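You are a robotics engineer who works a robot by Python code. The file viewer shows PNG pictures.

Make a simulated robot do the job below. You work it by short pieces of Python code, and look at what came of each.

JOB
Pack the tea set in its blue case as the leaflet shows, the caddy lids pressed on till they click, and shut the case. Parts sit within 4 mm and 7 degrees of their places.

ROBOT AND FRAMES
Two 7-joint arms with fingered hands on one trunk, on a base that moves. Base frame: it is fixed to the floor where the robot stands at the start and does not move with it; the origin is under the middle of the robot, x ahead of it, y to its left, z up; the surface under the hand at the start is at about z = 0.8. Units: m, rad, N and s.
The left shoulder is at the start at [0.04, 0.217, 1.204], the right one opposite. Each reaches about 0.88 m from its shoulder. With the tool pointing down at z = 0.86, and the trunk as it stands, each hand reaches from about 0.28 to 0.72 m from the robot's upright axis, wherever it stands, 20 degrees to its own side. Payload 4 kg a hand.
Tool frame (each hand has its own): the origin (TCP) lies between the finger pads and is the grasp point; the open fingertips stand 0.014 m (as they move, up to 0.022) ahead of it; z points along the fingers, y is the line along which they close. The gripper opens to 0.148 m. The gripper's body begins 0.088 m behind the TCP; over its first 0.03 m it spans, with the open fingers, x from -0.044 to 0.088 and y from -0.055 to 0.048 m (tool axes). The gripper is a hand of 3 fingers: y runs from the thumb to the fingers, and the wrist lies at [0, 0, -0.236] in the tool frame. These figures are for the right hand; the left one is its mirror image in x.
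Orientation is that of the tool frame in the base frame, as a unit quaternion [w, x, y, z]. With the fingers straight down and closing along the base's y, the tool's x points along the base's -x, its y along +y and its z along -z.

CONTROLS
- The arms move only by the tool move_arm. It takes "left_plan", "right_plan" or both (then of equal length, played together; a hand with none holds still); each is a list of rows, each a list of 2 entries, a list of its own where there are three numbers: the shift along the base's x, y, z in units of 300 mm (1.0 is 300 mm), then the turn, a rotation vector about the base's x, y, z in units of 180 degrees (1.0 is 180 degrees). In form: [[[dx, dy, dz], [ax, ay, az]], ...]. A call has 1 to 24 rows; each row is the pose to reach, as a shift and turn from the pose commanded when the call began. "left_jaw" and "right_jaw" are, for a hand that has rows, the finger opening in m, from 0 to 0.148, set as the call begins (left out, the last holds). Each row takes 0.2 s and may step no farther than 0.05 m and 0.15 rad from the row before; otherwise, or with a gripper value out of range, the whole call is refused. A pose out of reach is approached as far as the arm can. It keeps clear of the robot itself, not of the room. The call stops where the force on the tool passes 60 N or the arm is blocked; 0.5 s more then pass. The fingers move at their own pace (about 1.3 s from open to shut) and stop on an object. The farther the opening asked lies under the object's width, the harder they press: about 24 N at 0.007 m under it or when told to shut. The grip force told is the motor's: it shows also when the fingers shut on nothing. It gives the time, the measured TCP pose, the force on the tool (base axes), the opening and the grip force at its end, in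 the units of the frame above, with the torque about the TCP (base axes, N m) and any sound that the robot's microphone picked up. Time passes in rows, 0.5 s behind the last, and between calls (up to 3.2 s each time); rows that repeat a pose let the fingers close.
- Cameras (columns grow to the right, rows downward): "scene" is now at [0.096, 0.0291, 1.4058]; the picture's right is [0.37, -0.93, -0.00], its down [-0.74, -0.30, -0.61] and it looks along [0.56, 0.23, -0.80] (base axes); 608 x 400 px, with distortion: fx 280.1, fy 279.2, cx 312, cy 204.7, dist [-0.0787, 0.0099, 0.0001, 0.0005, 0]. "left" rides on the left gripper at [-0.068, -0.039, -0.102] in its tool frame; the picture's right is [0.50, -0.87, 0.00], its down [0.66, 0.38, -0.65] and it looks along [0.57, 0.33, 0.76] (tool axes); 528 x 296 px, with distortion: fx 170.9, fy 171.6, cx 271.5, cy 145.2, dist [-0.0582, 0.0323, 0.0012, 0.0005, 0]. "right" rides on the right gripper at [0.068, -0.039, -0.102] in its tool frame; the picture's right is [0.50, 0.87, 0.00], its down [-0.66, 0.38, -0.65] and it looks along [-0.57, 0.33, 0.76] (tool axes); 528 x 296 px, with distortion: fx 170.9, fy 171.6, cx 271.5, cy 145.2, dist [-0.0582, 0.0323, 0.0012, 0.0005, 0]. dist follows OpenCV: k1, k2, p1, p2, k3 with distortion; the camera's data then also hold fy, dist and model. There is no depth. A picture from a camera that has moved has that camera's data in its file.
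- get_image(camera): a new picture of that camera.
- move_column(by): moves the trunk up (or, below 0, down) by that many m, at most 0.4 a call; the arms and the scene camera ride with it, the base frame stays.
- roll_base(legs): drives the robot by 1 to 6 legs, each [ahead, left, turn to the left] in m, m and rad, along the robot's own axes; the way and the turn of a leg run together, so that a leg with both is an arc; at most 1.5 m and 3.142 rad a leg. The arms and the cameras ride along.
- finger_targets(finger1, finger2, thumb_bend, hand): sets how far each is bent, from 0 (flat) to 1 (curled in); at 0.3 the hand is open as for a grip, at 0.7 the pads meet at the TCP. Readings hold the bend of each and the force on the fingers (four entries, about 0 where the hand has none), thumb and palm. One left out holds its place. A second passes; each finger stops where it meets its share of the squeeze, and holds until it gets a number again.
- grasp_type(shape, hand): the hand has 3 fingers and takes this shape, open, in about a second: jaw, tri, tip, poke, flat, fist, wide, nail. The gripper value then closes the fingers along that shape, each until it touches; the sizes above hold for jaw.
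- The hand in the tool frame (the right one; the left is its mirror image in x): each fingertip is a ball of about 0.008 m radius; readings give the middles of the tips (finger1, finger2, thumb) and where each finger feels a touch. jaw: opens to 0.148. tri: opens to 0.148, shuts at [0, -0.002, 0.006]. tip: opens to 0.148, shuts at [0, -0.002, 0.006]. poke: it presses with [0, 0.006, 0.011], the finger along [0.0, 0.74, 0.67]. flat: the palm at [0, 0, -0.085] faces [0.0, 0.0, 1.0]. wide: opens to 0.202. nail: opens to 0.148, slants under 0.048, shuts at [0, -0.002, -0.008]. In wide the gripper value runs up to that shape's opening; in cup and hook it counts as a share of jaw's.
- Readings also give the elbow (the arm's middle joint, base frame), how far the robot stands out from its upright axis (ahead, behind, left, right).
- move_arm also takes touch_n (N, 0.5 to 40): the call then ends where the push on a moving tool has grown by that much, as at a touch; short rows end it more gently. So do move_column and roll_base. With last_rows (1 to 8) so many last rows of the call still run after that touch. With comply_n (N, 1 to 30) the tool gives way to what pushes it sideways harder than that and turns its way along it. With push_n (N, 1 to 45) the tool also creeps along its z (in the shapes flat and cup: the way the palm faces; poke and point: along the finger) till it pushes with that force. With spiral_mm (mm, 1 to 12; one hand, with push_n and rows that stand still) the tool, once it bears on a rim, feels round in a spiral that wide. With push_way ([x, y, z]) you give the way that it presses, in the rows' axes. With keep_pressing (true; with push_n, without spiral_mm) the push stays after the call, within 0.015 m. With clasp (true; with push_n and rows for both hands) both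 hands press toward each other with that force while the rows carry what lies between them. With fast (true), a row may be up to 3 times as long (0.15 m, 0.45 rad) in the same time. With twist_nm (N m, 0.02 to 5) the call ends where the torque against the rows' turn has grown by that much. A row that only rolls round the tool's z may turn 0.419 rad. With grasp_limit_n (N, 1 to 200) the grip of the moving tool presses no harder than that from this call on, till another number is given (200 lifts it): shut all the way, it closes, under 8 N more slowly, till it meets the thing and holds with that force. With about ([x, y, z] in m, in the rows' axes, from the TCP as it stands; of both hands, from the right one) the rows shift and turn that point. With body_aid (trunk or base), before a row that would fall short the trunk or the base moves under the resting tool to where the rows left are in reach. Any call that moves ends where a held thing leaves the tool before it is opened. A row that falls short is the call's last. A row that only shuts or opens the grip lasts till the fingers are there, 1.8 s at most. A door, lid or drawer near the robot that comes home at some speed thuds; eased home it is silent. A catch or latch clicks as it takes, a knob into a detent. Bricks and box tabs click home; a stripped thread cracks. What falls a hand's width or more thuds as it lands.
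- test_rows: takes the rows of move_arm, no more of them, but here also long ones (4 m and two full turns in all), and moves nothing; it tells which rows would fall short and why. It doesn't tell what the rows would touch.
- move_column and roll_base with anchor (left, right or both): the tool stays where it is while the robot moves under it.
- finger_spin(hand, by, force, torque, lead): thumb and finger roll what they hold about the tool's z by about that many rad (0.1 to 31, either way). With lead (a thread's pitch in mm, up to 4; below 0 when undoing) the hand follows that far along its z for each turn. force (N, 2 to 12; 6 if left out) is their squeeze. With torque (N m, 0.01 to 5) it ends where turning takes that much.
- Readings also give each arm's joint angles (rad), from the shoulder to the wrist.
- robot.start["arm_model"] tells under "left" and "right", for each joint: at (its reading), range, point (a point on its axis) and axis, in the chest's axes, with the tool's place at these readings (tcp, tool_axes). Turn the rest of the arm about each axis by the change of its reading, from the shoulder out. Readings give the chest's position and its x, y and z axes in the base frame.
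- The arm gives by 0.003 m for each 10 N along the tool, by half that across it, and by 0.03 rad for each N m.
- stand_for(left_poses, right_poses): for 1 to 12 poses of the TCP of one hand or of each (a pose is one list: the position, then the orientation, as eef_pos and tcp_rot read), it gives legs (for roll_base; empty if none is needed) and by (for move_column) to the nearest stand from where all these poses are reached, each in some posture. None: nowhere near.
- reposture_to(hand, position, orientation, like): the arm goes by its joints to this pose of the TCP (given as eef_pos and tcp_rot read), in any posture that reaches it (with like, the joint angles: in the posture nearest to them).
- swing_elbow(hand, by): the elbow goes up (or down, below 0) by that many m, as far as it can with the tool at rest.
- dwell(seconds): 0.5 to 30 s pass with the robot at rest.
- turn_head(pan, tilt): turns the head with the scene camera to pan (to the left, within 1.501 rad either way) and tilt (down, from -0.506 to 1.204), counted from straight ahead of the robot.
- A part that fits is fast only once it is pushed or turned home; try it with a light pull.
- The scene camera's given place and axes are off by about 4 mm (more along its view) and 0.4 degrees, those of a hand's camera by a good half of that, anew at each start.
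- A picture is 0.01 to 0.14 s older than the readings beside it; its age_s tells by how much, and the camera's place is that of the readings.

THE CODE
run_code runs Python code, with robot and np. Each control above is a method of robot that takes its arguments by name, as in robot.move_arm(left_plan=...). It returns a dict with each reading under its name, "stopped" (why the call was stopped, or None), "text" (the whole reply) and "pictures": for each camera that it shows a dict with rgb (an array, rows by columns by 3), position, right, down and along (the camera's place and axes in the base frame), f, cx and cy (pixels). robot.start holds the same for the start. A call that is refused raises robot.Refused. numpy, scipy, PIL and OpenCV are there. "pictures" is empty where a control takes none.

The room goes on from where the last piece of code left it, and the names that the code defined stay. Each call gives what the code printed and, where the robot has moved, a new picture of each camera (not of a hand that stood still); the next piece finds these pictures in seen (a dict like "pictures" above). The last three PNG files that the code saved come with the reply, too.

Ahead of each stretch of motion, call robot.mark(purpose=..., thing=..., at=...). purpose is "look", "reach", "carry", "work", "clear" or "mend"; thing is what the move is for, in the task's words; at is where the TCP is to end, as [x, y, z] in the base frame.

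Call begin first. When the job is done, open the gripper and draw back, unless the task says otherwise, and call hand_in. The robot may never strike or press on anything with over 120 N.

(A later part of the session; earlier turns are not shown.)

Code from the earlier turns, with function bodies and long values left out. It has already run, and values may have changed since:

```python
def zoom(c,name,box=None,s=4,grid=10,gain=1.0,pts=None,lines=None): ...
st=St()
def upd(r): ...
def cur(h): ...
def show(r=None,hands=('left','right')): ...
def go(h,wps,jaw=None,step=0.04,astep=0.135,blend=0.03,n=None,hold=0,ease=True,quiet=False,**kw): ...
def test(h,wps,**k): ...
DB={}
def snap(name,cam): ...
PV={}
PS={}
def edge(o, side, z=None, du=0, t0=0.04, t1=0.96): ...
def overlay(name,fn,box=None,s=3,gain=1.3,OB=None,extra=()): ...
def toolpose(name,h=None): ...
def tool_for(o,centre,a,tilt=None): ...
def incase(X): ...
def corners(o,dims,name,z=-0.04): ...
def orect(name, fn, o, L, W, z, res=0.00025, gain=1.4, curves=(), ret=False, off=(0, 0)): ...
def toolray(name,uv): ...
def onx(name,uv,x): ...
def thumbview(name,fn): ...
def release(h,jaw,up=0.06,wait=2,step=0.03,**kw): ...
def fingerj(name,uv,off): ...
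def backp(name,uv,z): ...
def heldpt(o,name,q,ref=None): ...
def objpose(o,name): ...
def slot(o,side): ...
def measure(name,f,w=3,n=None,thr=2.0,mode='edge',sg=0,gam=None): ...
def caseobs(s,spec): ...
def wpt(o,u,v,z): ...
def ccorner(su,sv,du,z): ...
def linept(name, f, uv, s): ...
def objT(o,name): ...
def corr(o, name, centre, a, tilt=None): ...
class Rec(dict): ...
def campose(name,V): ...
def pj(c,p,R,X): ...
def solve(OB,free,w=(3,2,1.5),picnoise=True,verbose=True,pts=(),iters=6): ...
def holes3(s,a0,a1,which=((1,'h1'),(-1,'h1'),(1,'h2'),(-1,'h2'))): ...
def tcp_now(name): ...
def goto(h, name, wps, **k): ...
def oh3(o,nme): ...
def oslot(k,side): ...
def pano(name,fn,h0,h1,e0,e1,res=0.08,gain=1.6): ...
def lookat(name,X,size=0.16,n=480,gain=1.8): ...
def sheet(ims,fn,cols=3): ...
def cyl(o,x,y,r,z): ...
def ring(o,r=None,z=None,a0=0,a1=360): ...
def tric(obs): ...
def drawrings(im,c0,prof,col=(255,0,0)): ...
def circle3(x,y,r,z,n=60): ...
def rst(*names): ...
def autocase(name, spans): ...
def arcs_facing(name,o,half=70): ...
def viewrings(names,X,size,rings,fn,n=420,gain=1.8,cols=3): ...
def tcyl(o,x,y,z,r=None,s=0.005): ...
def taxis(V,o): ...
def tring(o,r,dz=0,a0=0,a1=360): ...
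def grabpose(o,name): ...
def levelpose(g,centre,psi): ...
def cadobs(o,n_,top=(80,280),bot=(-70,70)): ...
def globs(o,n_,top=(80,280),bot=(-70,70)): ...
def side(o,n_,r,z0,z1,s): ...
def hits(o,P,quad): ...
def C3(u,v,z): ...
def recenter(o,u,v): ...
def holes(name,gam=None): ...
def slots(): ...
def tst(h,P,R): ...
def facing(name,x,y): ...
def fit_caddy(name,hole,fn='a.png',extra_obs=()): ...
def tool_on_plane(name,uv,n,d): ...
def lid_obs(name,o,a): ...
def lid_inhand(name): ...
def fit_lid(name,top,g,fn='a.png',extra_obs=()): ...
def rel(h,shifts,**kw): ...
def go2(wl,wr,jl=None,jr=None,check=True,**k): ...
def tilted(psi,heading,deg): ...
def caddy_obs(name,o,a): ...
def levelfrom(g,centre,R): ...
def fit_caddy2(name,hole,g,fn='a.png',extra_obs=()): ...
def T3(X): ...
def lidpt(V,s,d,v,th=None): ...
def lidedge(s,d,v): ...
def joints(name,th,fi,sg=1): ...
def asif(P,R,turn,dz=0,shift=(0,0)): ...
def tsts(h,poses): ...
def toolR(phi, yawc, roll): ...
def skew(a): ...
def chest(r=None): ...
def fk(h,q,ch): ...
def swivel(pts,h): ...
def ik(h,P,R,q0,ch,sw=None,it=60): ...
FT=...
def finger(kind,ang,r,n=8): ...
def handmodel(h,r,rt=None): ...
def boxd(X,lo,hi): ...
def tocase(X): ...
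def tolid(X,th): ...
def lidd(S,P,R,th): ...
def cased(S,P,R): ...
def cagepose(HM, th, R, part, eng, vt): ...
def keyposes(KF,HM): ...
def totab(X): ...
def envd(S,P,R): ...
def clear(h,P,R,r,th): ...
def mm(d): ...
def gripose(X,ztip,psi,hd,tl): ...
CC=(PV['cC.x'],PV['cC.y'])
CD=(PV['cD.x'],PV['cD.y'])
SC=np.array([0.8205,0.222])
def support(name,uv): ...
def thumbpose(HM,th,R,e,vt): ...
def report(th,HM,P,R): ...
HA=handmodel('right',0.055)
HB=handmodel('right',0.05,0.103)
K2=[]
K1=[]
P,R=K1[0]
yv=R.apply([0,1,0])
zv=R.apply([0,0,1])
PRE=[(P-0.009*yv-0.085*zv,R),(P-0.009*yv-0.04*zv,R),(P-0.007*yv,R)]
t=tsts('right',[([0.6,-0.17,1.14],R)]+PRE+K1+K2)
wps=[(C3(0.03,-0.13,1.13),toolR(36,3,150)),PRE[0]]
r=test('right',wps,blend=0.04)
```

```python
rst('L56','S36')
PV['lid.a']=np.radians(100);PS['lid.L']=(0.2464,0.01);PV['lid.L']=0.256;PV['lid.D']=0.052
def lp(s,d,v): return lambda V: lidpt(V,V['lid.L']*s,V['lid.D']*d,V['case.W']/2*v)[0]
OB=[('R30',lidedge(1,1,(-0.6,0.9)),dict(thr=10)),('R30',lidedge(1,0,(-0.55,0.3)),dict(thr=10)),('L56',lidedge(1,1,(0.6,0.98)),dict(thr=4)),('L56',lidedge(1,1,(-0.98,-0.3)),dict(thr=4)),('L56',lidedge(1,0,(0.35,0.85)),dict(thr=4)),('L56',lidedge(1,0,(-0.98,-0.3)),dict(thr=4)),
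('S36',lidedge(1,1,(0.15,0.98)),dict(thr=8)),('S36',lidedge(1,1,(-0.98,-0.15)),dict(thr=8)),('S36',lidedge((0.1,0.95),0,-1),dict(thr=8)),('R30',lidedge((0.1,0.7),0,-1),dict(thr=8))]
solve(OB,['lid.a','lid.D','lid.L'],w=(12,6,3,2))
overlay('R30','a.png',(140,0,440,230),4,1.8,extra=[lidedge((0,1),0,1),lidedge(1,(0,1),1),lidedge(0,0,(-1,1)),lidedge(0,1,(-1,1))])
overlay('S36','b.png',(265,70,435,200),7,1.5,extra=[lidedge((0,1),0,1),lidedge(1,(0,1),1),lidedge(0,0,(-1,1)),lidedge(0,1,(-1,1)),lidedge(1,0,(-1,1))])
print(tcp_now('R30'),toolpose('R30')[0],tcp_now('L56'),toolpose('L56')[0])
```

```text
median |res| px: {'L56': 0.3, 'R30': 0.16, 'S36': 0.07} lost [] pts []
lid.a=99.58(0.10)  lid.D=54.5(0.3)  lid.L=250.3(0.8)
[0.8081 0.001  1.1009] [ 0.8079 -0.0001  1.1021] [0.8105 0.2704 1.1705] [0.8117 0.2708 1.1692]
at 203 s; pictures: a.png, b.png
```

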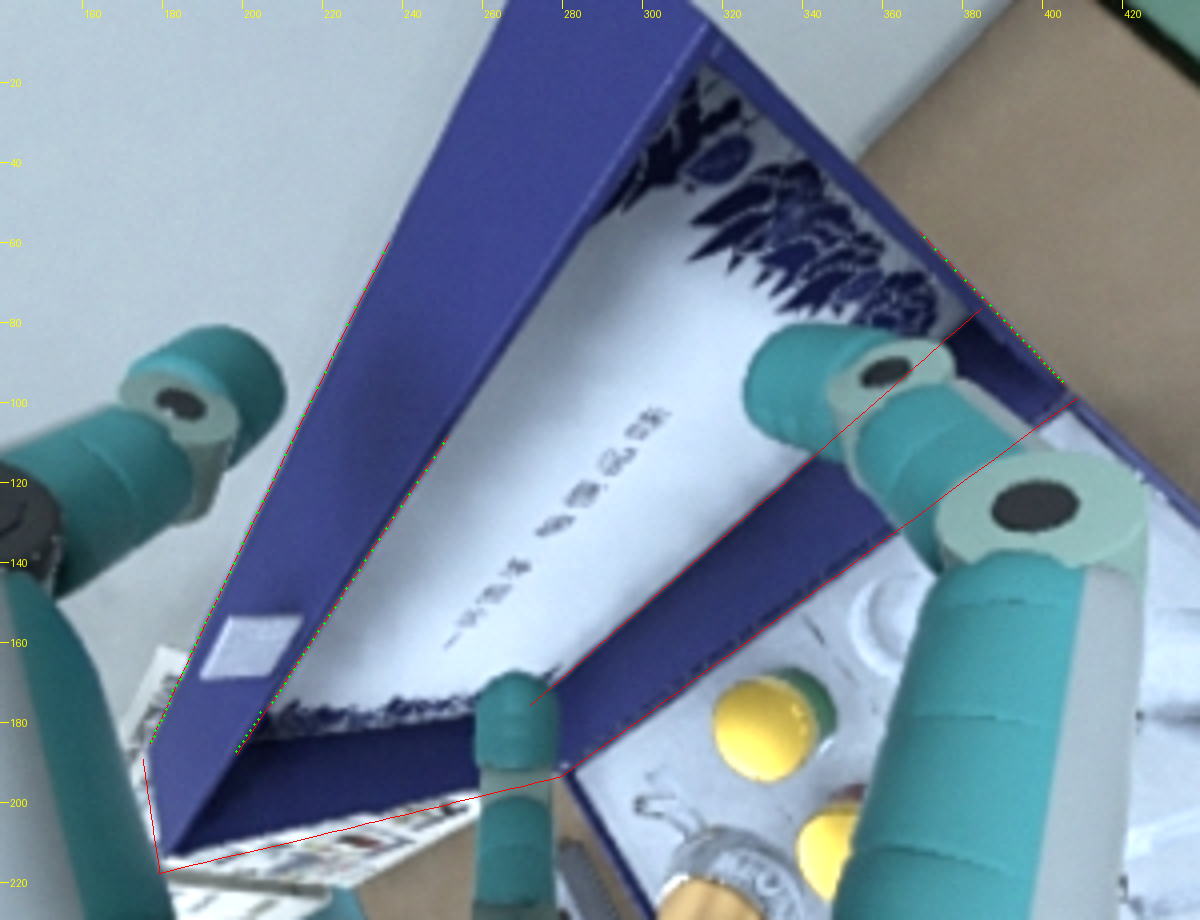

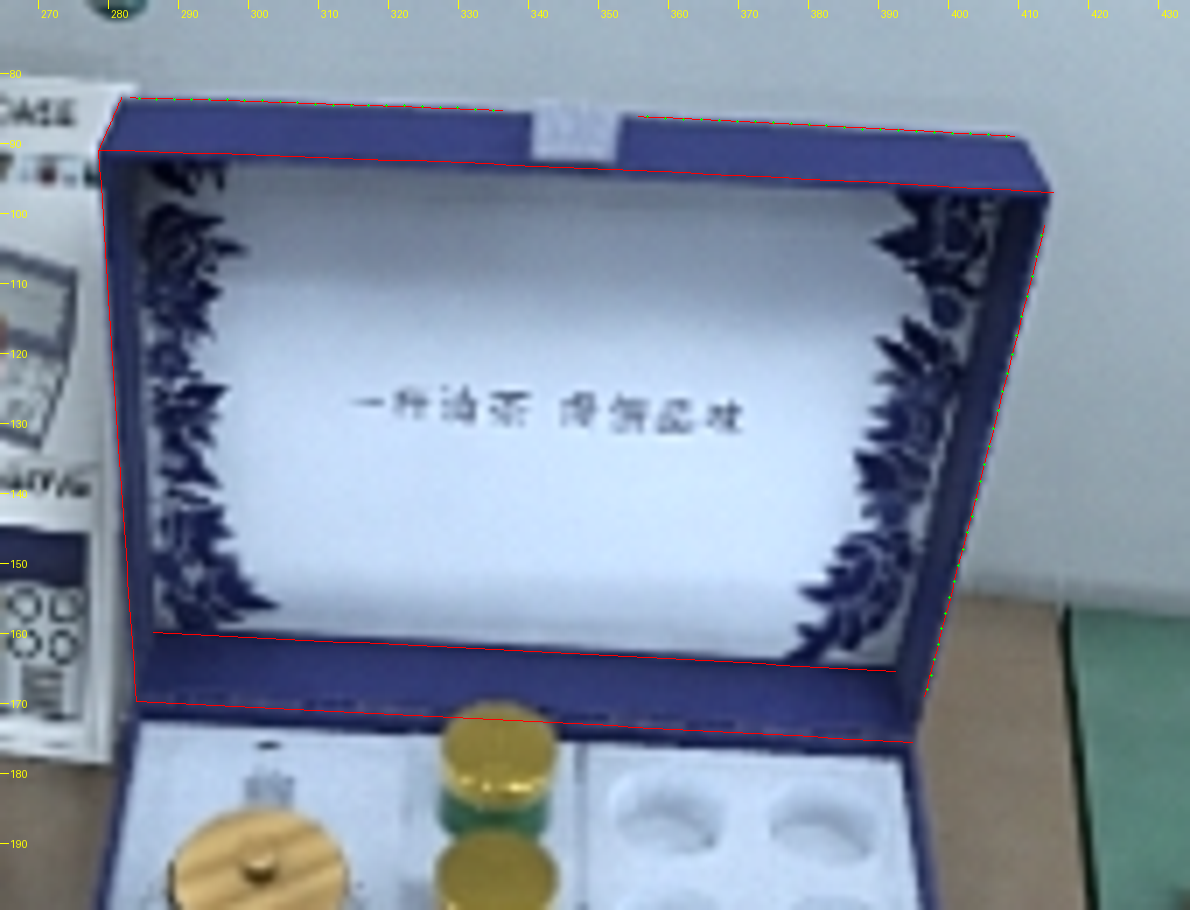

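```python
def lidedge2(ds,d,v):
    def f(V,t): return lidpt(V,V['lid.L']-ds+0*t,d*V['lid.D']+0*t,(v[0]+(v[1]-v[0])*t)*V['case.W']/2)
    return f
PS['lid.hu']=(0.124,0.004);PS['lid.hz']=(0.854,0.003);PS['lid.L']=(0.2464,0.0015);PS['lid.a']=(np.radians(100),0.02);PV['lid.hu']=0.126;PV['lid.D']=0.052
rst('L56','S36','R30')
OB=[('R30',lidedge(1,1,(-0.6,0.9)),dict(thr=10)),('R30',lidedge2(0.004,0,(-0.55,0.3)),dict(thr=10)),('L56',lidedge(1,1,(0.6,0.98)),dict(thr=4)),('L56',lidedge(1,1,(-0.98,-0.3)),dict(thr=4)),('L56',lidedge(1,0,(0.35,0.85)),dict(thr=4)),('L56',lidedge(1,0,(-0.98,-0.3)),dict(thr=4)),
('S36',lidedge(1,1,(0.15,0.98)),dict(thr=8)),('S36',lidedge(1,1,(-0.98,-0.15)),dict(thr=8)),('S36',lidedge((0.1,0.95),0,-1),dict(thr=8)),('R30',lidedge((0.1,0.9),0,-1),dict(thr=8)),('R30',lidedge((0.35,0.95),0,1),dict(thr=15)),('S36',lidedge2(0.004,0,(-0.6,0.6)),dict(thr=10))]
solve(OB,['lid.a','lid.D','lid.L','lid.hu','lid.hz'],w=(6,4,2.5,2))
overlay('R30','a.png',(140,0,440,230),4,1.8,extra=[lidedge((0,1),0,1),lidedge(1,(0,1),1),lidedge(0,0,(-1,1)),lidedge(1,0,(-1,1))])
print(tcp_now('R30'),toolpose('R30')[0],tocase(lidpt(PV,[PV['lid.L']]*2,[0,PV['lid.D']],0)))
```

```text
median |res| px: {'L56': 0.27, 'R30': 0.12, 'S36': 0.11} lost [] pts []
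lid.a=100.30(0.16)  lid.D=53.6(0.3)  lid.L=247.0(1.3)  lid.hu=124.5(0.9)  lid.hz=856.2(1.4)
[0.8063 0.0004 1.1027] [ 0.8079 -0.0001  1.1021] [[0.1686 0.     1.0992]
 [0.2214 0.     1.0896]]
at 203 s; pictures: a.png
```

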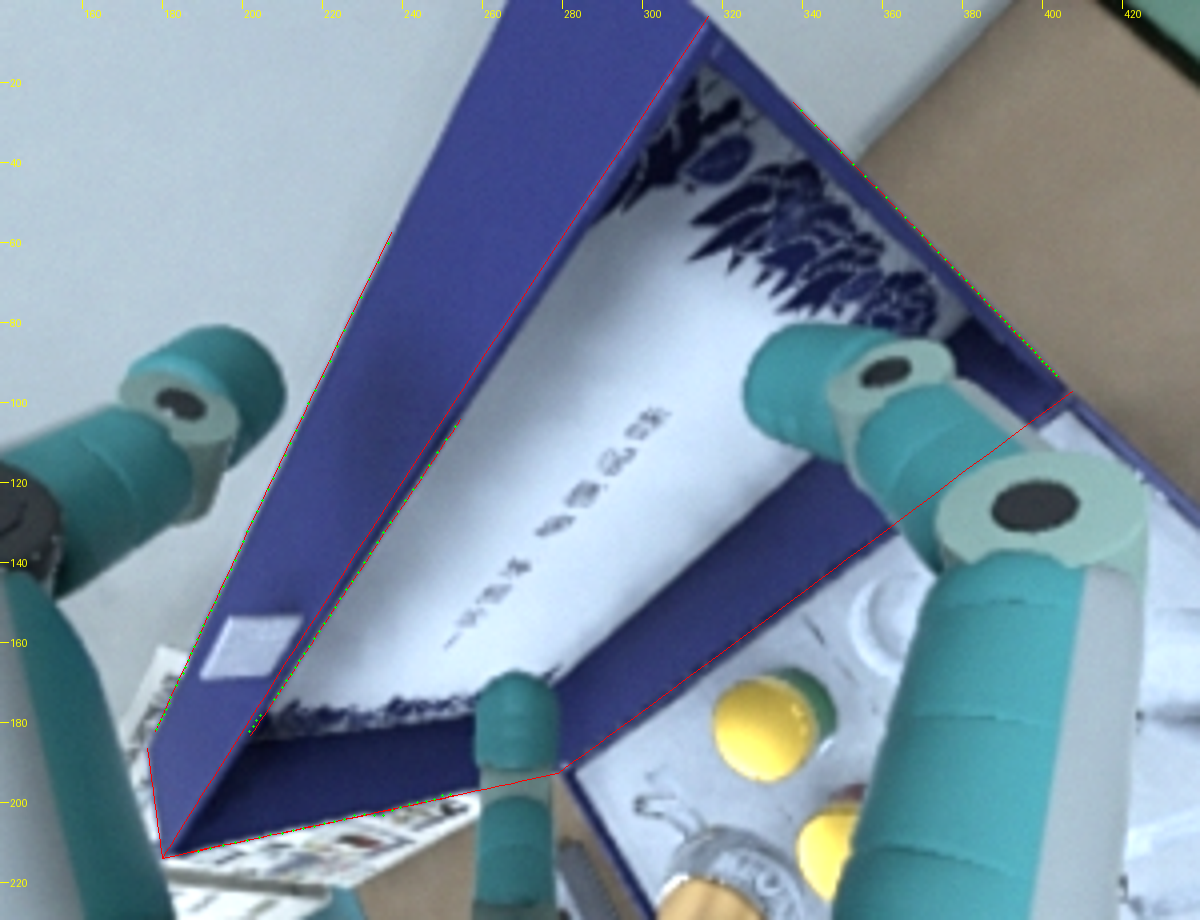

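```python
def lidd(S,P,R,th):
    Y=tolid(P+R.apply(S[:,:3]),th);L,W,D=PV['lid.L'],.1732,PV['lid.D']
    return np.min([boxd(Y,(0,-W,D-.004),(L,W,D)),boxd(Y,(L-.004,-W,0),(L,W,D)),boxd(Y,(0,-W,0),(L,-W+.004,D)),boxd(Y,(0,W-.004,0),(L,W,D)),boxd(Y,(0,-W,0),(.004,W,D)),boxd(Y,(L,-.015,0.005),(L+.003,.015,D-.005))],axis=0)-S[:,3]
def thumbpose(HM,th,R,e,vt):
    B=lidpt(PV,PV['lid.L'],PV['lid.D'],vt,np.radians(th))[0]
    for y in np.arange(-0.01,-0.11,-0.0005):
        P=B-R.apply([0,y,0.006-e])
        if lidd(HM['thumb'],P,R,th).min()<=0: return P
OFF=toolpose('R30')[0]-tcp_now('R30');print(OFF)
for phi in(51,54):
  for e in(.012,.016):
    for roll in(180,170,190):
        R=toolR(phi,4,roll);P=thumbpose(HA,100.3,R,e,-.088);yv=R.apply([0,1,0]);P2=P-0.005*yv
        print(phi,e,roll,end=' ');report(100.3,HA,P2,R);print('      ',tsts('right',[(P2+OFF,R)])[:100])
```

```text
[ 0.0016 -0.0004 -0.0007]
51 0.012 180 100.3 [ 0.199 -0.09   1.052] {'thumb': 5, 'fcam': 8, 'ffar': 15, 'body': 33, 'cam': 40} case 176 wall 49 T [ 0.252 -0.087  0.07 ] F [ 0.18  -0.138  0.034]
       every row is in reach
51 0.012 170 100.3 [ 0.199 -0.082  1.053] {'thumb': 5, 'fcam': 12, 'ffar': 11, 'body': 34, 'cam': 37} case 171 wall 48 T [ 0.252 -0.089  0.07 ] F [ 0.173 -0.125  0.029]
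       every row is in reach
51 0.012 190 100.3 [ 0.2   -0.097  1.053] {'thumb': 5, 'fcam': 0, 'ffar': 17, 'body': 33, 'cam': 46} case 170 wall 49 T [ 0.252 -0.085  0.07 ] F [ 0.188 -0.149  0.039]
       every row is in reach
51 0.016 180 100.3 [ 0.202 -0.089  1.05 ] {'thumb': 5, 'fcam': 5, 'ffar': 11, 'body': 29, 'cam': 37} case 174 wall 46 T [ 0.249 -0.087  0.073] F [ 0.178 -0.138  0.037]
       every row is in reach
51 0.016 170 100.3 [ 0.202 -0.082  1.05 ] {'thumb': 5, 'fcam': 9, 'ffar': 8, 'body': 30, 'cam': 33} case 170 wall 46 T [ 0.249 -0.089  0.073] F [ 0.171 -0.125  0.033]
       every row is in reach
51 0.016 190 100.3 [ 0.203 -0.097  1.05 ] {'thumb': 4, 'fcam': -1, 'ffar': 14, 'body': 29, 'cam': 43} case 168 wall 46 T [ 0.249 -0.085  0.073] F [ 0.186 -0.149  0.042]
       every row is in reach
54 0.012 180 100.3 [ 0.201 -0.089  1.051] {'thumb': 5, 'fcam': 4, 'ffar': 11, 'body': 32, 'cam': 38} case 176 wall 49 T [ 0.253 -0.087  0.07 ] F [ 0.179 -0.138  0.037]
       every row is in reach
54 0.012 170 100.3 [ 0.201 -0.082  1.052] {'thumb': 5, 'fcam': 8, 'ffar': 8, 'body': 33, 'cam': 35} case 171 wall 49 T [ 0.252 -0.089  0.07 ] F [ 0.172 -0.125  0.033]
       every row is in reach
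54 0.012 190 100.3 [ 0.202 -0.097  1.052] {'thumb': 5, 'fcam': 0, 'ffar': 13, 'body': 32, 'cam': 44} case 169 wall 49 T [ 0.252 -0.085  0.069] F [ 0.187 -0.149  0.042]
       every row is in reach
54 0.016 180 100.3 [ 0.204 -0.089  1.049] {'thumb': 5, 'fcam': 1, 'ffar': 8, 'body': 28, 'cam': 34} case 174 wall 46 T [ 0.25  -0.087  0.073] F [ 0.177 -0.138  0.041]
       every row is in reach
54 0.016 170 100.3 [ 0.204 -0.082  1.049] {'thumb': 5, 'fcam': 5, 'ffar': 4, 'body': 29, 'cam': 31} case 169 wall 46 T [ 0.25  -0.089  0.073] F [ 0.17  -0.125  0.037]
       every row is in reach
54 0.016 190 100.3 [ 0.205 -0.097  1.049] {'thumb': 4, 'fcam': -4, 'ffar': 10, 'body': 28, 'cam': 40} case 168 wall 46 T [ 0.25  -0.085  0.073] F [ 0.185 -0.149  0.045]
       every row is in reach
at 203 s; pictures: scene
```

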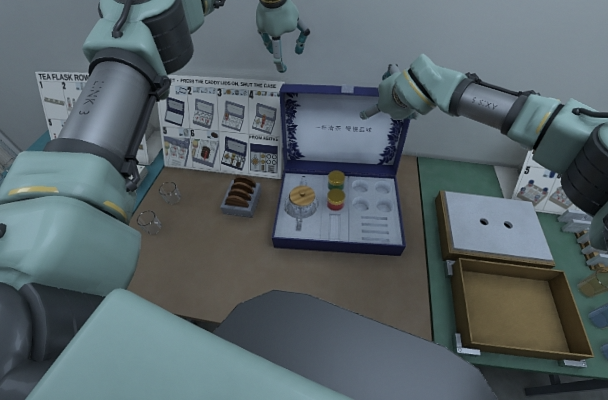

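```python
K1=[]
for th,phi,yw,e,vt in((100.3,51,4,.016,-.088),(91,43,5,.018,-.088),(80,35,5,.018,-.088),(70,29,7,.018,-.088)):
    R=toolR(phi,yw,178);P=thumbpose(HA,th,R,e,vt);K1.append((P+OFF,R));report(th,HA,P,R)
R=toolR(30,12,180);P=cagepose(HA,61,R,'fcam',.028,-.14);K1.append((P+OFF,R));report(61,HA,P,R)
P,R=K1[0];yv=R.apply([0,1,0]);zv=R.apply([0,0,1])
wps=[(P-0.008*yv-0.04*zv,R),(P-0.005*yv-0.001*zv,R),(P,R)]
r=test('right',wps,step=0.016,blend=0.005)
if 'every row' in r['text']:
    go('right',wps,step=0.016,blend=0.005)
    for n_,c_ in(('R31','right'),('S38','scene')): snap(n_,c_);DB[n_]['open']=False;DB[n_]['masks']=[]
    overlay('R31','a.png',(60,0,480,296),3,1.8,OB=[],extra=[lidedge(1,0,(-1,1)),lidedge(1,1,(-1,1)),lidedge((0,1),0,-1),lidedge(1,(0,1),-1)])
```

```text
100.3 [ 0.199 -0.088  1.046] {'thumb': 0, 'fcam': 8, 'ffar': 13, 'body': 30, 'cam': 34} case 170 wall 49 T [ 0.245 -0.087  0.071] F [ 0.172 -0.135  0.034]
91 [ 0.155 -0.089  1.06 ] {'thumb': 0, 'fcam': 16, 'ffar': 29, 'body': 37, 'cam': 46} case 176 wall 87 T [ 0.239 -0.087  0.071] F [ 0.18  -0.137  0.014]
80 [ 0.102 -0.089  1.071] {'thumb': 0, 'fcam': 17, 'ffar': 21, 'body': 52, 'cam': 65} case 191 wall 137 T [ 0.233 -0.087  0.067] F [ 0.197 -0.137 -0.005]
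70 [ 0.054 -0.091  1.073] {'thumb': 0, 'fcam': 12, 'ffar': 20, 'body': 66, 'cam': 74} case 194 wall 182 T [ 0.23  -0.086  0.063] F [ 0.215 -0.14  -0.015]
61 [ 0.023 -0.089  1.064] {'thumb': 4, 'fcam': 0, 'ffar': 18, 'body': 68, 'cam': 69} case 186 wall 214 T [ 0.226 -0.079  0.066] F [ 0.219 -0.14  -0.007]
7 rows: every row is in reach
right fingertips at the last pose, as now bent (base frame): [[0.869, -0.026, 1.02], [0.836, 0.063, 1.022], [0.902, 0.034, 1.085]]
t 204.6 stopped: None base [0.0747, -0.0877, -0.002] chest [0.0828, -0.0924, 1.2873]
  right [0.8692, 0.0253, 1.0444] yaw -161.6 z [ 0.724  0.287 -0.628] F [0.3, -0.7, 0.2] M [0.01, 0.01, 0.06] gap 0.094 gf 0.0 bend [0.45, 0.44, 0.45] ff [0.1, 0.0, 0.1, 0.0, 0.1, 0.1]
    tips [[0.0468, 0.0274, 0.0055], [-0.0484, 0.0279, 0.0062], [0.0007, -0.0555, 0.0064]] q [1.422, -0.229, -1.611, 0.466, -2.262, 0.714, 0.431]
   ["right joints allow a turn about the tool's z of: [2.793, -3.491]"]
at 205 s; pictures: scene, right, a.png
```

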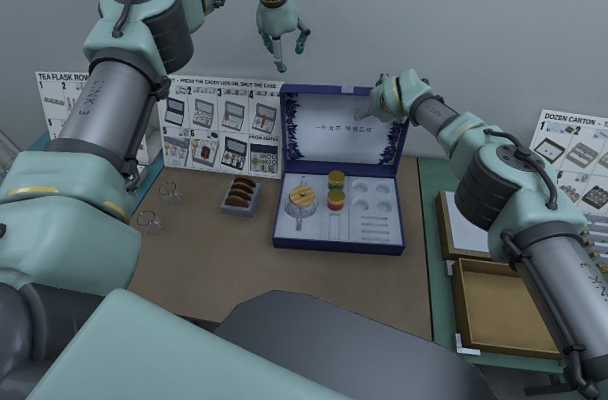

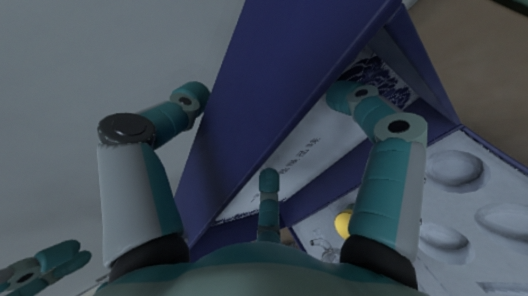

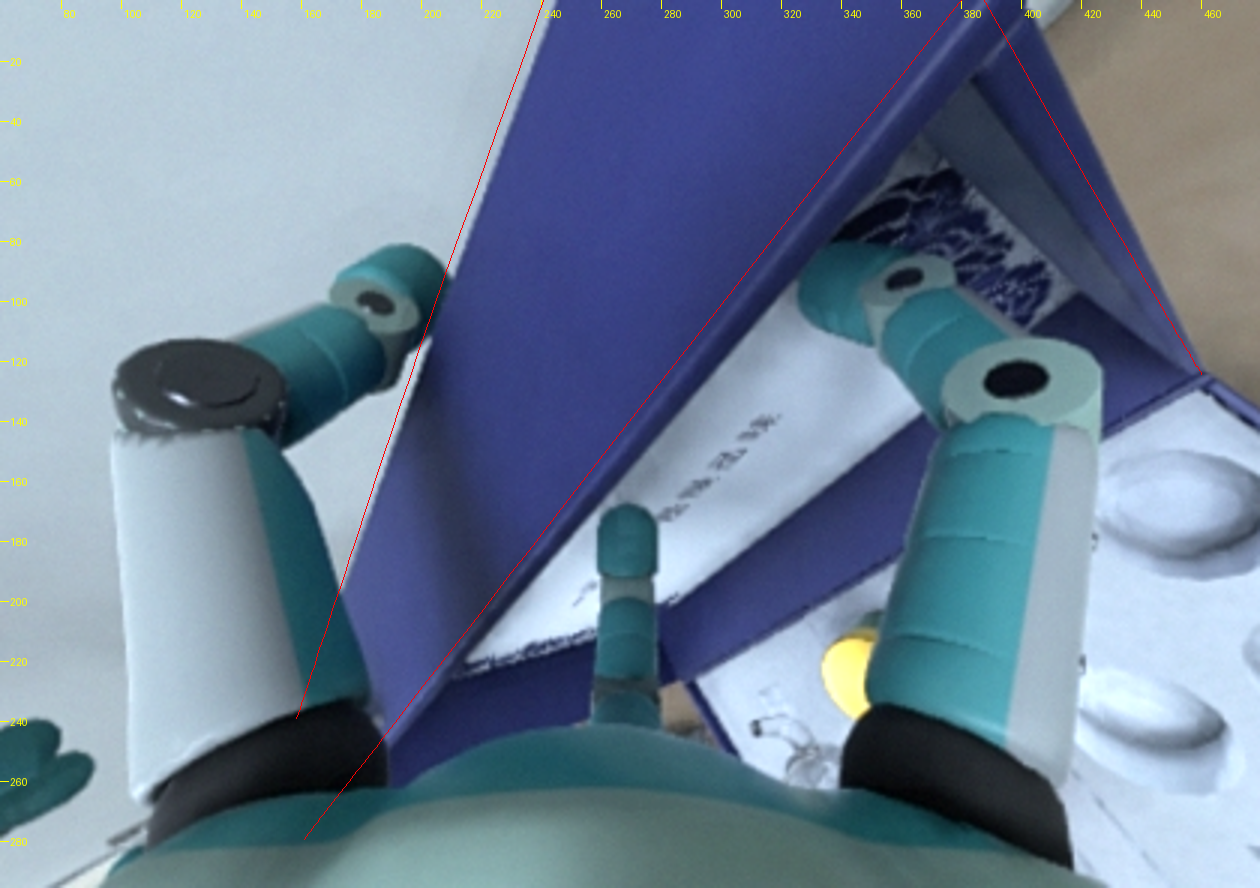

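```python
robot.mark(purpose='work',thing='case lid',at=[float(x) for x in K2[-1][0]])
wps=[(P_+0.003*R_.apply([0,1,0]),R_) for P_,R_ in K1[:4]]+[K1[4]]
r=test('right',wps,step=0.018,astep=0.05,blend=0.012)
if 'every row' in r['text']:
    go('right',wps,step=0.018,astep=0.05,blend=0.012)
    for n_,c_ in(('R32','right'),('S39','scene')): snap(n_,c_);DB[n_]['open']=False;DB[n_]['masks']=[]
```

```text
13 rows: every row is in reach
right fingertips at the last pose, as now bent (base frame): [[0.7, -0.085, 1.045], [0.653, -0.002, 1.045], [0.739, -0.009, 1.087]]
t 208.3 stopped: None base [0.0747, -0.0877, -0.002] chest [0.0835, -0.0917, 1.2899]
  right [0.6945, -0.0341, 1.0637] yaw -150.8 z [ 0.436  0.248 -0.865] F [0.0, 0.3, -0.4] M [-0.01, 0.0, 0.02] gap 0.0943 gf 0.2 bend [0.45, 0.44, 0.45] ff [0.1, 0.1, 0.0, 0.0, 0.0, 0.0]
    tips [[0.0468, 0.0274, 0.0055], [-0.0484, 0.0279, 0.0062], [0.0, -0.0538, 0.0054]] q [1.658, 0.185, -1.768, 1.492, -2.229, 1.223, 0.59]
   ["right joints allow a turn about the tool's z of: [2.967, -3.665]"]
at 208 s; pictures: scene, right
```

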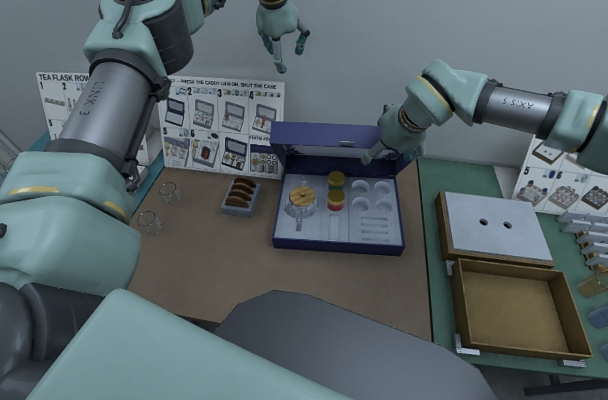

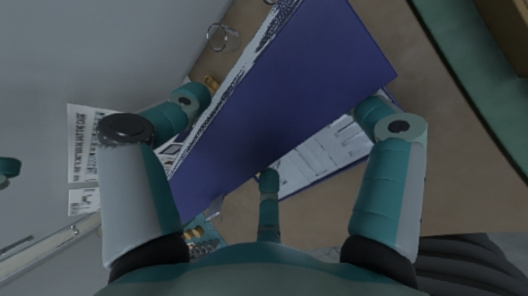

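```python
PV['lid.a']=np.radians(62);PS['lid.a']=(np.radians(62),0.2)
OB=[('R32',lidedge(1,0,(-0.98,-0.82)),dict(thr=10)),('R32',lidedge(1,0,(-0.7,-0.3)),dict(thr=10)),('R32',lidedge(1,(0.1,0.9),-1),dict(thr=10)),('S39',lidedge(1,1,(0,0.95)),dict(thr=10))]
solve(OB,['lid.a'],w=(15,6,3,2))
overlay('R32','a.png',(60,0,480,296),3,1.8,extra=[lidedge(1,0,(-1,1)),lidedge(1,1,(-1,1)),lidedge((0,1),0,-1),lidedge(1,(0,1),-1)])
report(np.degrees(PV['lid.a']),HA,tcp_now('R32'),cur('right')[1]);print(st.r['text'])
```

```text
median |res| px: {'R32': 0.13, 'S39': 0.09} lost [] pts []
lid.a=60.00(0.17)
60.00117090181842 [ 0.02  -0.09   1.064] {'thumb': 6, 'fcam': -2, 'ffar': 16, 'body': 70, 'cam': 71} case 186 wall 218 T [ 0.227 -0.08   0.067] F [ 0.221 -0.141 -0.006]
time_s: 208.3
left_eef_pos: [0.8109, 0.2719, 1.1697]
left_tcp_rot: [0.185, -0.378, 0.907, -0.03]
left_wrist_force: [-0.2, 0.6, -0.3]
left_moment: [0.02, -0.03, 0.02]
left_finger_gap: 0.0585
left_grasp_force: 0.1
left_shape: jaw
left_bend: [0.55, 0.55, 0.54]
left_finger forces: [0.0, 0.1, 0.1, 0.1, 0.0, 0.0]
left_fingertips: [[-0.0324, 0.018, 0.0064], [0.0326, 0.02, 0.0064], [-0.0006, -0.0374, 0.0066]]
left_joint angles: [1.801, 0.499, -1.772, 0.695, -1.998, 1.576, -1.049]
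left_elbow: [0.4451, 0.2729, 1.3614]
right_eef_pos: [0.6945, -0.0341, 1.0637]
right_tcp_rot: [-0.225, 0.833, -0.488, 0.13]
right_wrist_force: [0.0, 0.3, -0.4]
right_moment: [-0.01, 0.0, 0.02]
right_finger_gap: 0.0943
right_grasp_force: 0.2
right_shape: jaw
right_bend: [0.45, 0.44, 0.45]
right_finger forces: [0.1, 0.1, 0.0, 0.0, 0.0, 0.0]
right_fingertips: [[0.0468, 0.0274, 0.0055], [-0.0484, 0.0279, 0.0062], [0.0, -0.0538, 0.0054]]
right_joint angles: [1.658, 0.185, -1.768, 1.492, -2.229, 1.223, 0.59]
right_elbow: [0.4802, -0.348, 1.3171]
right joints allow a turn about the tool's z of: [2.967, -3.665]
trunk travel left (down, up): [-0.458, 0.048]
robot x, y, heading: [0.0747, -0.0877, -0.002]
stands out: [0.793, 0.276, 0.436, 0.32]
chest position: [0.0835, -0.0917, 1.2899]
chest axes: [[1.0, -0.0008, -0.0056], [0.0008, 1.0, -0.0012], [0.0056, 0.0012, 1.0]]
head pan, tilt: [0.38, 0.915]
at 208 s; pictures: a.png
```

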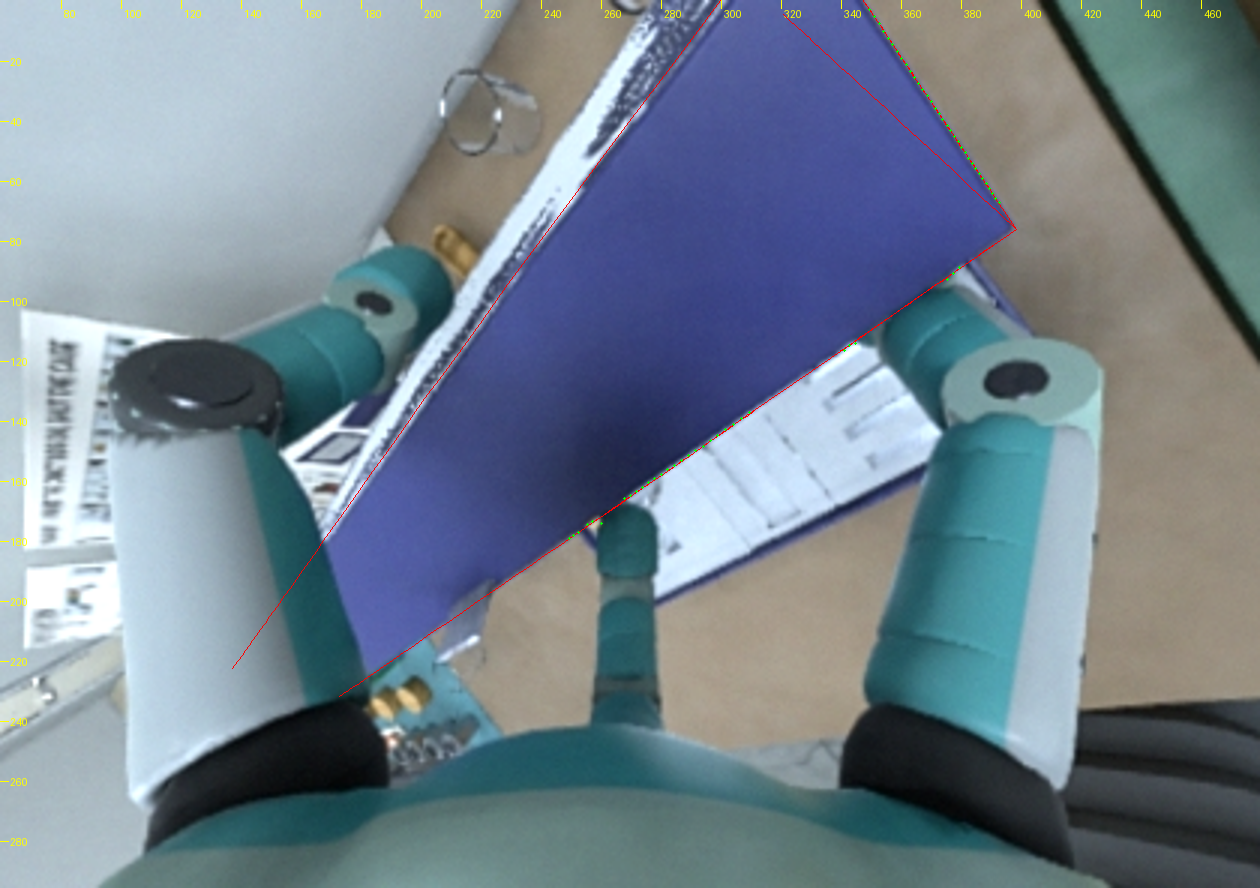

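```python
K2=[]
for th,phi,yw,eng,vt in((52,34,22,.027,-.14),(42,39,30,.025,-.138),(30,44,37,.023,-.136),(19,49,42,.021,-.135),(11,53,44,.020,-.135)):
    R=toolR(phi,yw,180);P=cagepose(HB,th,R,'fcam',eng,vt);K2.append((P+OFF,R));report(th,HB,P,R)
r=test('right',K2,step=0.02,astep=0.07,blend=0.012)
if 'every row' in r['text']:
    upd(robot.finger_targets(finger1=0.473,finger2=0.473,thumb_bend=0.19,hand='right'));show(hands=('right',))
    go('right',K2,step=0.02,astep=0.07,blend=0.012)
    for n_,c_ in(('R33','right'),('S40','scene'),('L57','left')): snap(n_,c_);DB[n_]['open']=False;DB[n_]['masks']=[]
    zoom(DB['L57'],'b.png',(0,0,528,296),2,20,2.0)
```

```text
52 [-0.019 -0.093  1.042] {'thumb': 30, 'fcam': 0, 'ffar': 28, 'body': 66, 'cam': 62} case 165 wall 225 T [ 0.226 -0.06   0.099] F [ 0.22 -0.14 -0.01]
42 [-0.058 -0.093  1.014] {'thumb': 24, 'fcam': 0, 'ffar': 36, 'body': 63, 'cam': 54} case 135 wall 275 T [ 0.228 -0.051  0.089] F [ 0.222 -0.138 -0.014]
30 [-0.094 -0.093  0.973] {'thumb': 20, 'fcam': 0, 'ffar': 43, 'body': 55, 'cam': 43} case 91 wall 321 T [ 0.227 -0.046  0.081] F [ 0.224 -0.136 -0.019]
19 [-0.117 -0.095  0.93 ] {'thumb': 17, 'fcam': 0, 'ffar': 47, 'body': 46, 'cam': 33} case 50 wall 353 T [ 0.226 -0.047  0.078] F [ 0.226 -0.135 -0.024]
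11 [-0.126 -0.097  0.897] {'thumb': 17, 'fcam': 0, 'ffar': 47, 'body': 38, 'cam': 27} case 17 wall 367 T [ 0.222 -0.05   0.078] F [ 0.227 -0.135 -0.027]
14 rows: every row is in reach
right fingertips at the last pose, as now bent (base frame): [[0.595, -0.115, 0.871], [0.511, -0.07, 0.87], [0.577, -0.049, 0.936]]
t 209.7 stopped: None base [0.0747, -0.0877, -0.002] chest [0.0834, -0.0917, 1.2899]
  right [0.6946, -0.0341, 1.0638] yaw -150.8 z [ 0.436  0.248 -0.865] F [0.2, 0.0, 0.2] M [-0.02, 0.03, -0.04] gap 0.0948 gf 0.4 bend [0.47, 0.47, 0.37] ff [0.1, 0.1, 0.0, 0.1, 0.0, 0.1]
    tips [[0.0441, 0.0253, 0.0065], [-0.0442, 0.0266, 0.006], [0.0003, -0.0753, 0.0046]] q [1.66, 0.185, -1.768, 1.492, -2.229, 1.223, 0.588]
   ['left_mean force: [0.03, -0.24, 0.09]', 'right_mean force: [-0.33, 0.08, -0.03]']
t 213.9 stopped: None base [0.0747, -0.0877, -0.002] chest [0.0834, -0.0943, 1.2888]
  right [0.5591, -0.0819, 0.8971] yaw -118.8 z [ 0.38   0.7   -0.605] F [-1.4, -0.6, -1.0] M [0.06, 0.01, -0.08] gap 0.1181 gf 0.9 bend [0.45, 0.47, 0.24] ff [1.2, 0.0, 0.0, 0.0, 0.0, 0.0]
    tips [[0.0483, 0.0253, 0.0049], [-0.0442, 0.0266, 0.006], [0.0002, -0.099, -0.0021]] q [1.012, 0.63, -1.651, 1.89, -2.768, 0.564, 0.456]
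   ['right_touch: [[0.0595, 0.0252, -0.0433], -, -]', "right joints allow a turn about the tool's z of: [4.014, -3.665]"]
at 214 s; pictures: scene, right, b.png
```

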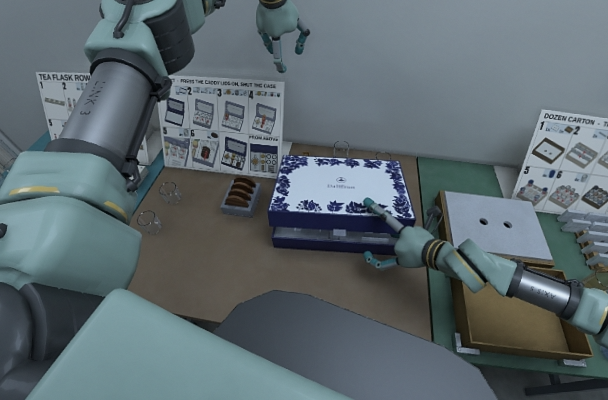

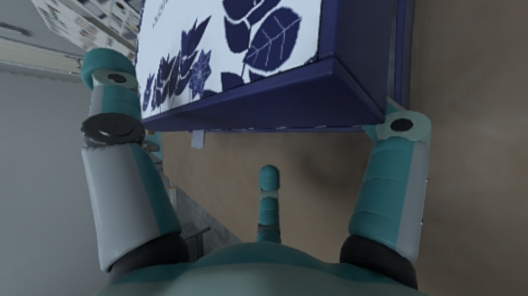

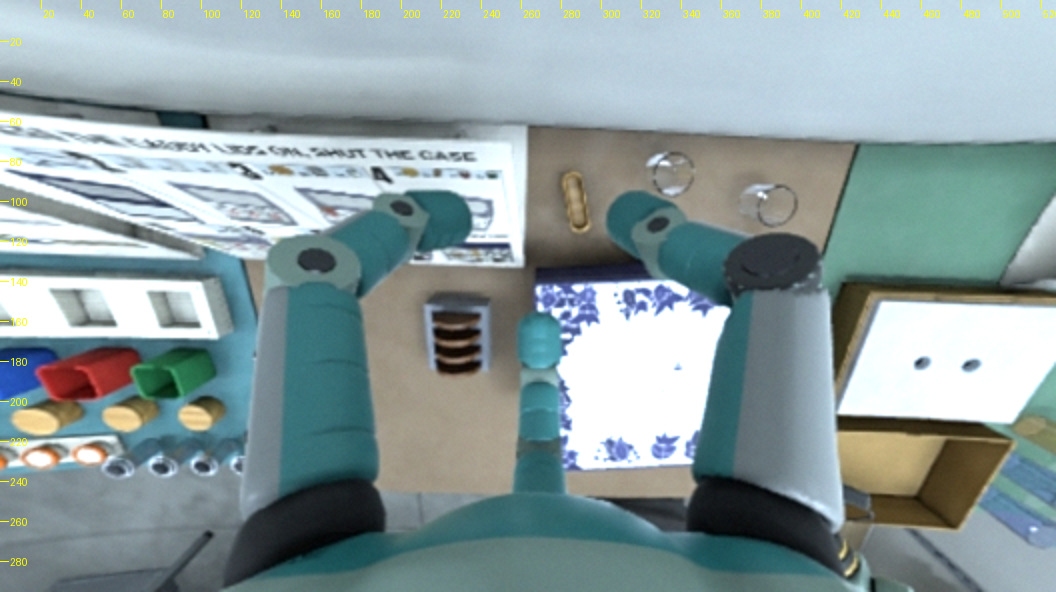

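```python
PV['lid.a']=np.radians(11.5);PS['lid.a']=(np.radians(11.5),0.1)
for k in ('case.x','case.y','case.a'): PS[k]=(PV[k],0.002 if k!='case.a' else 0.01)
old={k:PV[k] for k in('case.x','case.y','case.a')}
OB=[('S40',edge('case','u-',z='case.bz',t0=.4,t1=.95),dict(thr=8)),('S40',lidedge(1,0,(0.15,0.95)),dict(thr=6)),('S40',lidedge((0.1,0.9),1,1),dict(thr=8)),('S40',lidedge((0.1,0.9),1,-1),dict(thr=8)),('S40',lidedge(0,1,(-.9,.9)),dict(thr=8)),('L57',lidedge((0.05,0.25),1,1),dict(thr=8)),('L57',lidedge(1,1,(0.0,0.8)),dict(thr=8)),('R33',lidedge(1,0,(-.9,-0.2)),dict(thr=6))]
solve(OB,['lid.a','case.x','case.y','case.a'],w=(6,3,2));print(old)
overlay('S40','a.png',(255,130,435,275),7,1.5)
overlay('R33','b.png',(100,0,480,200),3,2.2,extra=[lidedge(1,0,(-1,1)),lidedge(1,1,(-1,1)),lidedge((0,1),0,-1),lidedge(1,(0,1),-1),edge('case','u-'),edge('case','v-')])
report(np.degrees(PV['lid.a']),HB,tcp_now('R33'),cur('right')[1])
zoom(DB['L57'],'c.png',(265,60,405,125),9,10,2.2)
```

```text
median |res| px: {'L57': 0.11, 'R33': 0.55, 'S40': 0.18} lost [] pts []
lid.a=10.51(0.10)  case.x=650.2(0.5)  case.y=48.2(0.7)  case.a=17.29(0.10)
{'case.x': 0.6485877557376155, 'case.y': 0.04815877009446069, 'case.a': 0.3061623892047312}
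10.510870204591066 [-0.124 -0.097  0.898] {'thumb': 20, 'fcam': -4, 'ffar': 43, 'body': 36, 'cam': 29} case 19 wall 364 T [ 0.219 -0.05   0.081] F [ 0.226 -0.135 -0.024]
at 214 s; pictures: a.png, b.png, c.png
```

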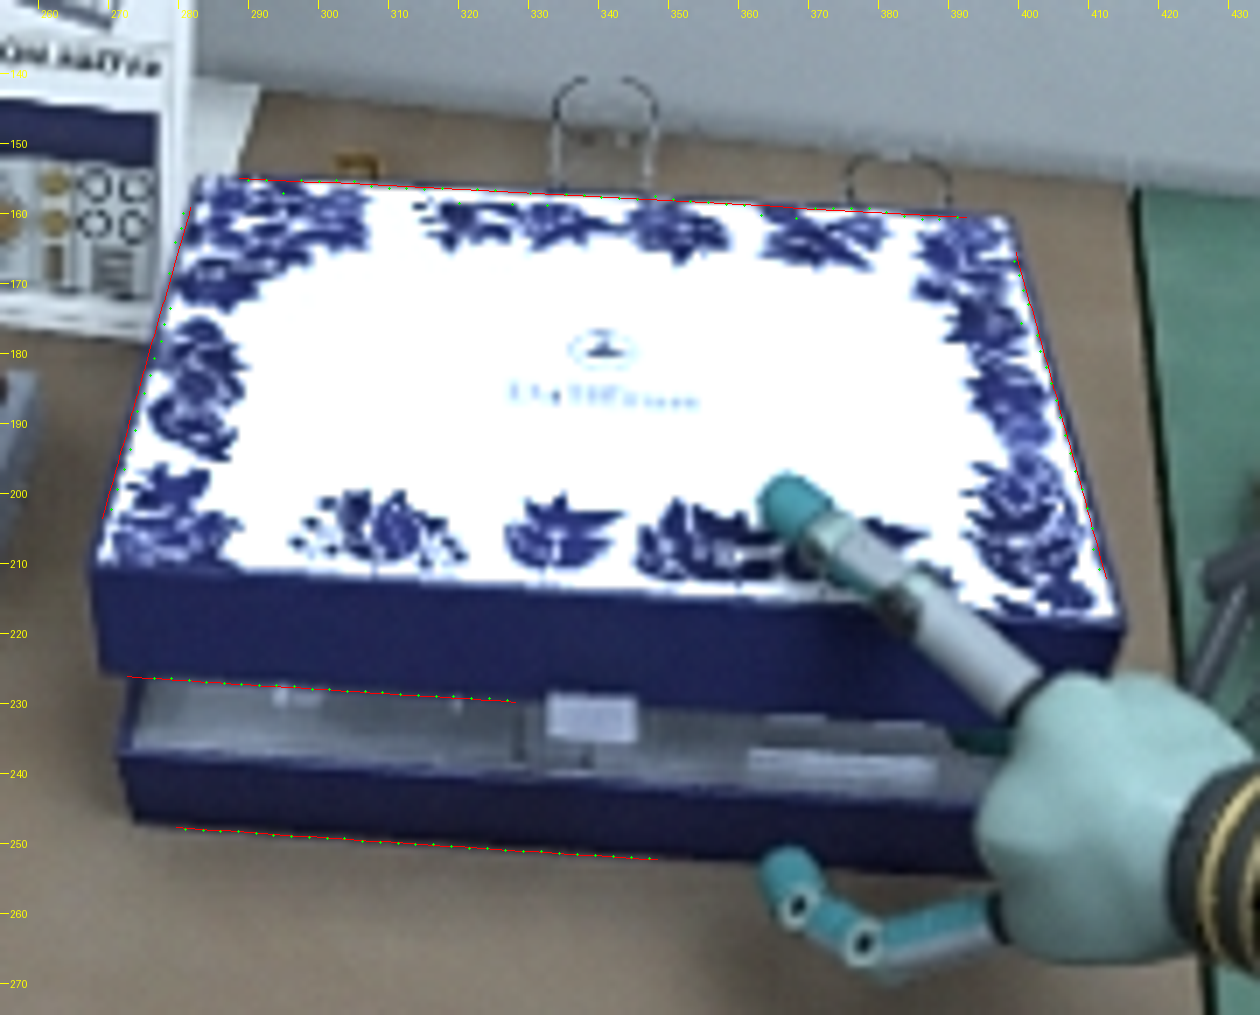

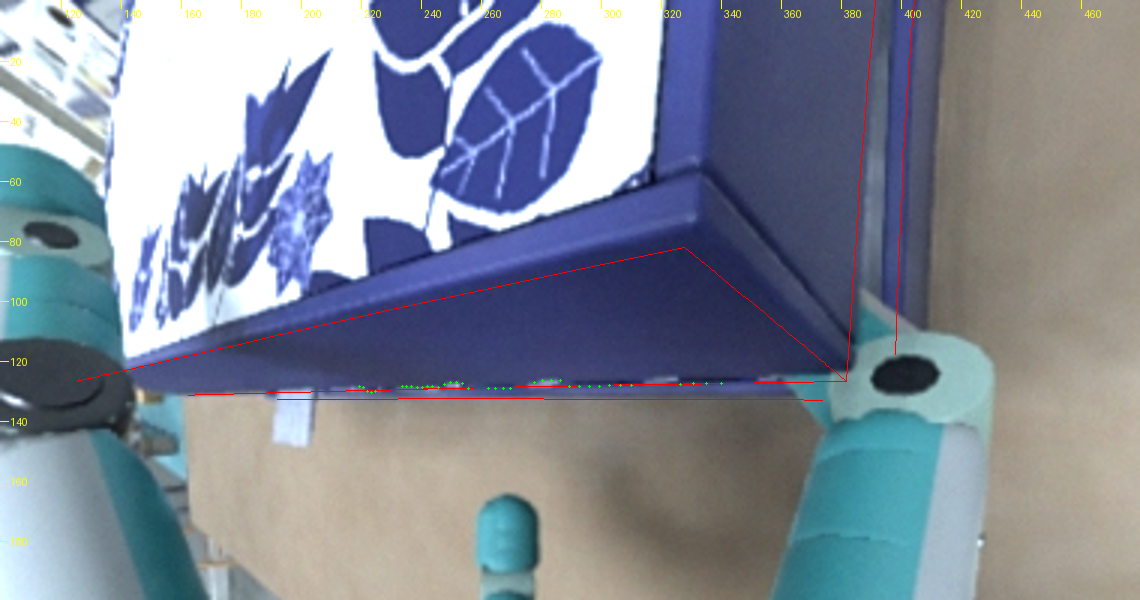

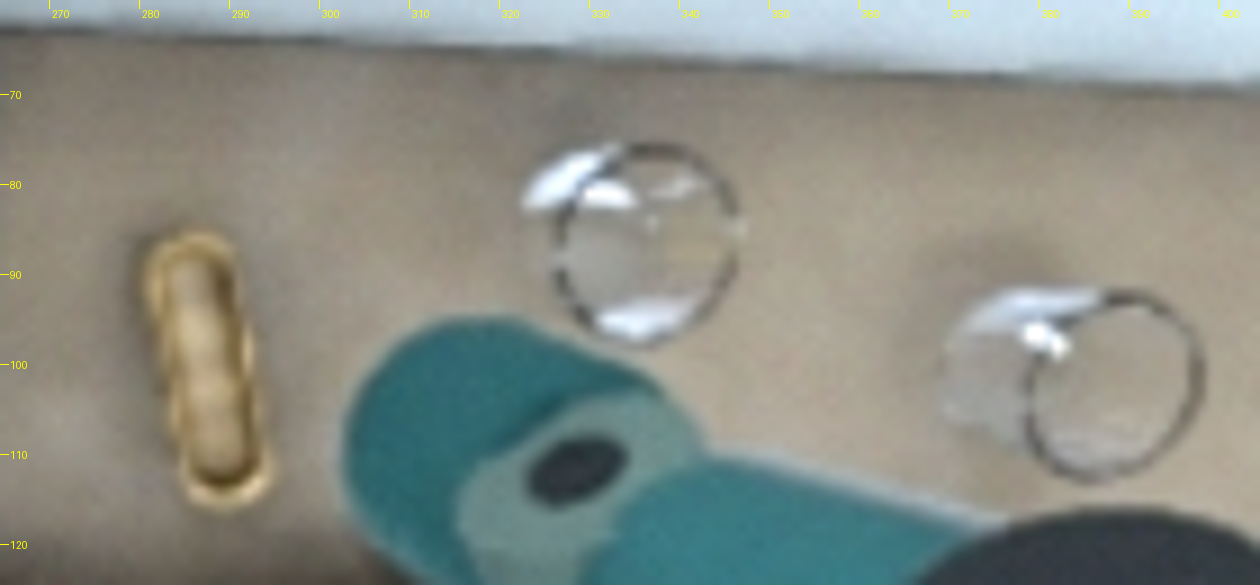

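```python
sh=-0.013*np.array([np.cos(PV['tab.a']),np.sin(PV['tab.a'])])
t1=tsts('right',[asif(*cur('right'),-41*k/5,0,sh*k/5) for k in range(1,6)]);t2=tsts('left',[asif(*cur('left'),-41*k/5,0,sh*k/5) for k in range(1,6)]);print(t1,t2)
if 'every row' in t1 and 'every row' in t2:
    robot.mark(purpose='reach',thing='cup behind the case',at=[0.883,0.117,0.85])
    r=upd(robot.roll_base(legs=[[-0.0113,-0.0074,float(np.radians(-41))]],anchor='both'));show(r)
    for n_,c_ in(('R34','right'),('S41','scene'),('L58','left')): snap(n_,c_);DB[n_]['open']=False;DB[n_]['masks']=[]
```

```text
every row is in reach every row is in reach
t 219.1 stopped: stopped in leg 1: the robot was blocked (right hand on something outside, ahead, 0.90 m up); the commanded pose is now the measured one base [0.075, -0.0957, -0.167] chest [0.0773, -0.0958, 1.2872]
  left [0.8152, 0.2579, 1.1709] yaw 132.4 z [ 0.362  0.086 -0.928] F [0.3, -0.5, -0.5] M [0.0, -0.01, 0.03] gap 0.0585 gf 0.2 bend [0.55, 0.55, 0.54] ff [0.1, 0.1, 0.1, 0.1, 0.1, 0.1]
    tips [[-0.0324, 0.018, 0.0064], [0.0326, 0.02, 0.0064], [-0.0006, -0.0374, 0.0066]] q [1.864, 0.778, -1.815, 0.96, -2.056, 1.593, -0.927]
  right [0.5586, -0.0898, 0.8973] yaw -119.8 z [ 0.389  0.698 -0.6  ] F [0.0, -1.1, -0.8] M [0.11, 0.03, -0.05] gap 0.1235 gf 0.6 bend [0.45, 0.47, 0.23] ff [1.4, 0.0, 0.0, 0.0, 0.0, 0.0]
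    tips [[0.0456, 0.0324, 0.0063], [-0.0442, 0.0266, 0.006], [0.0002, -0.099, -0.0021]] q [1.112, 0.449, -1.759, 1.754, -2.583, 0.463, 0.372]
   ['right_touch: [[0.0549, 0.0281, -0.0323], -, -]', 'the trunk leant on something, up to 24 N', 'stops so far: 1', 'stopped in leg 1: the robot was blocked (right hand on something outside, ahead, 0.90 m up); the commanded pose is now the measured one']
at 219 s; pictures: scene, right, left
```

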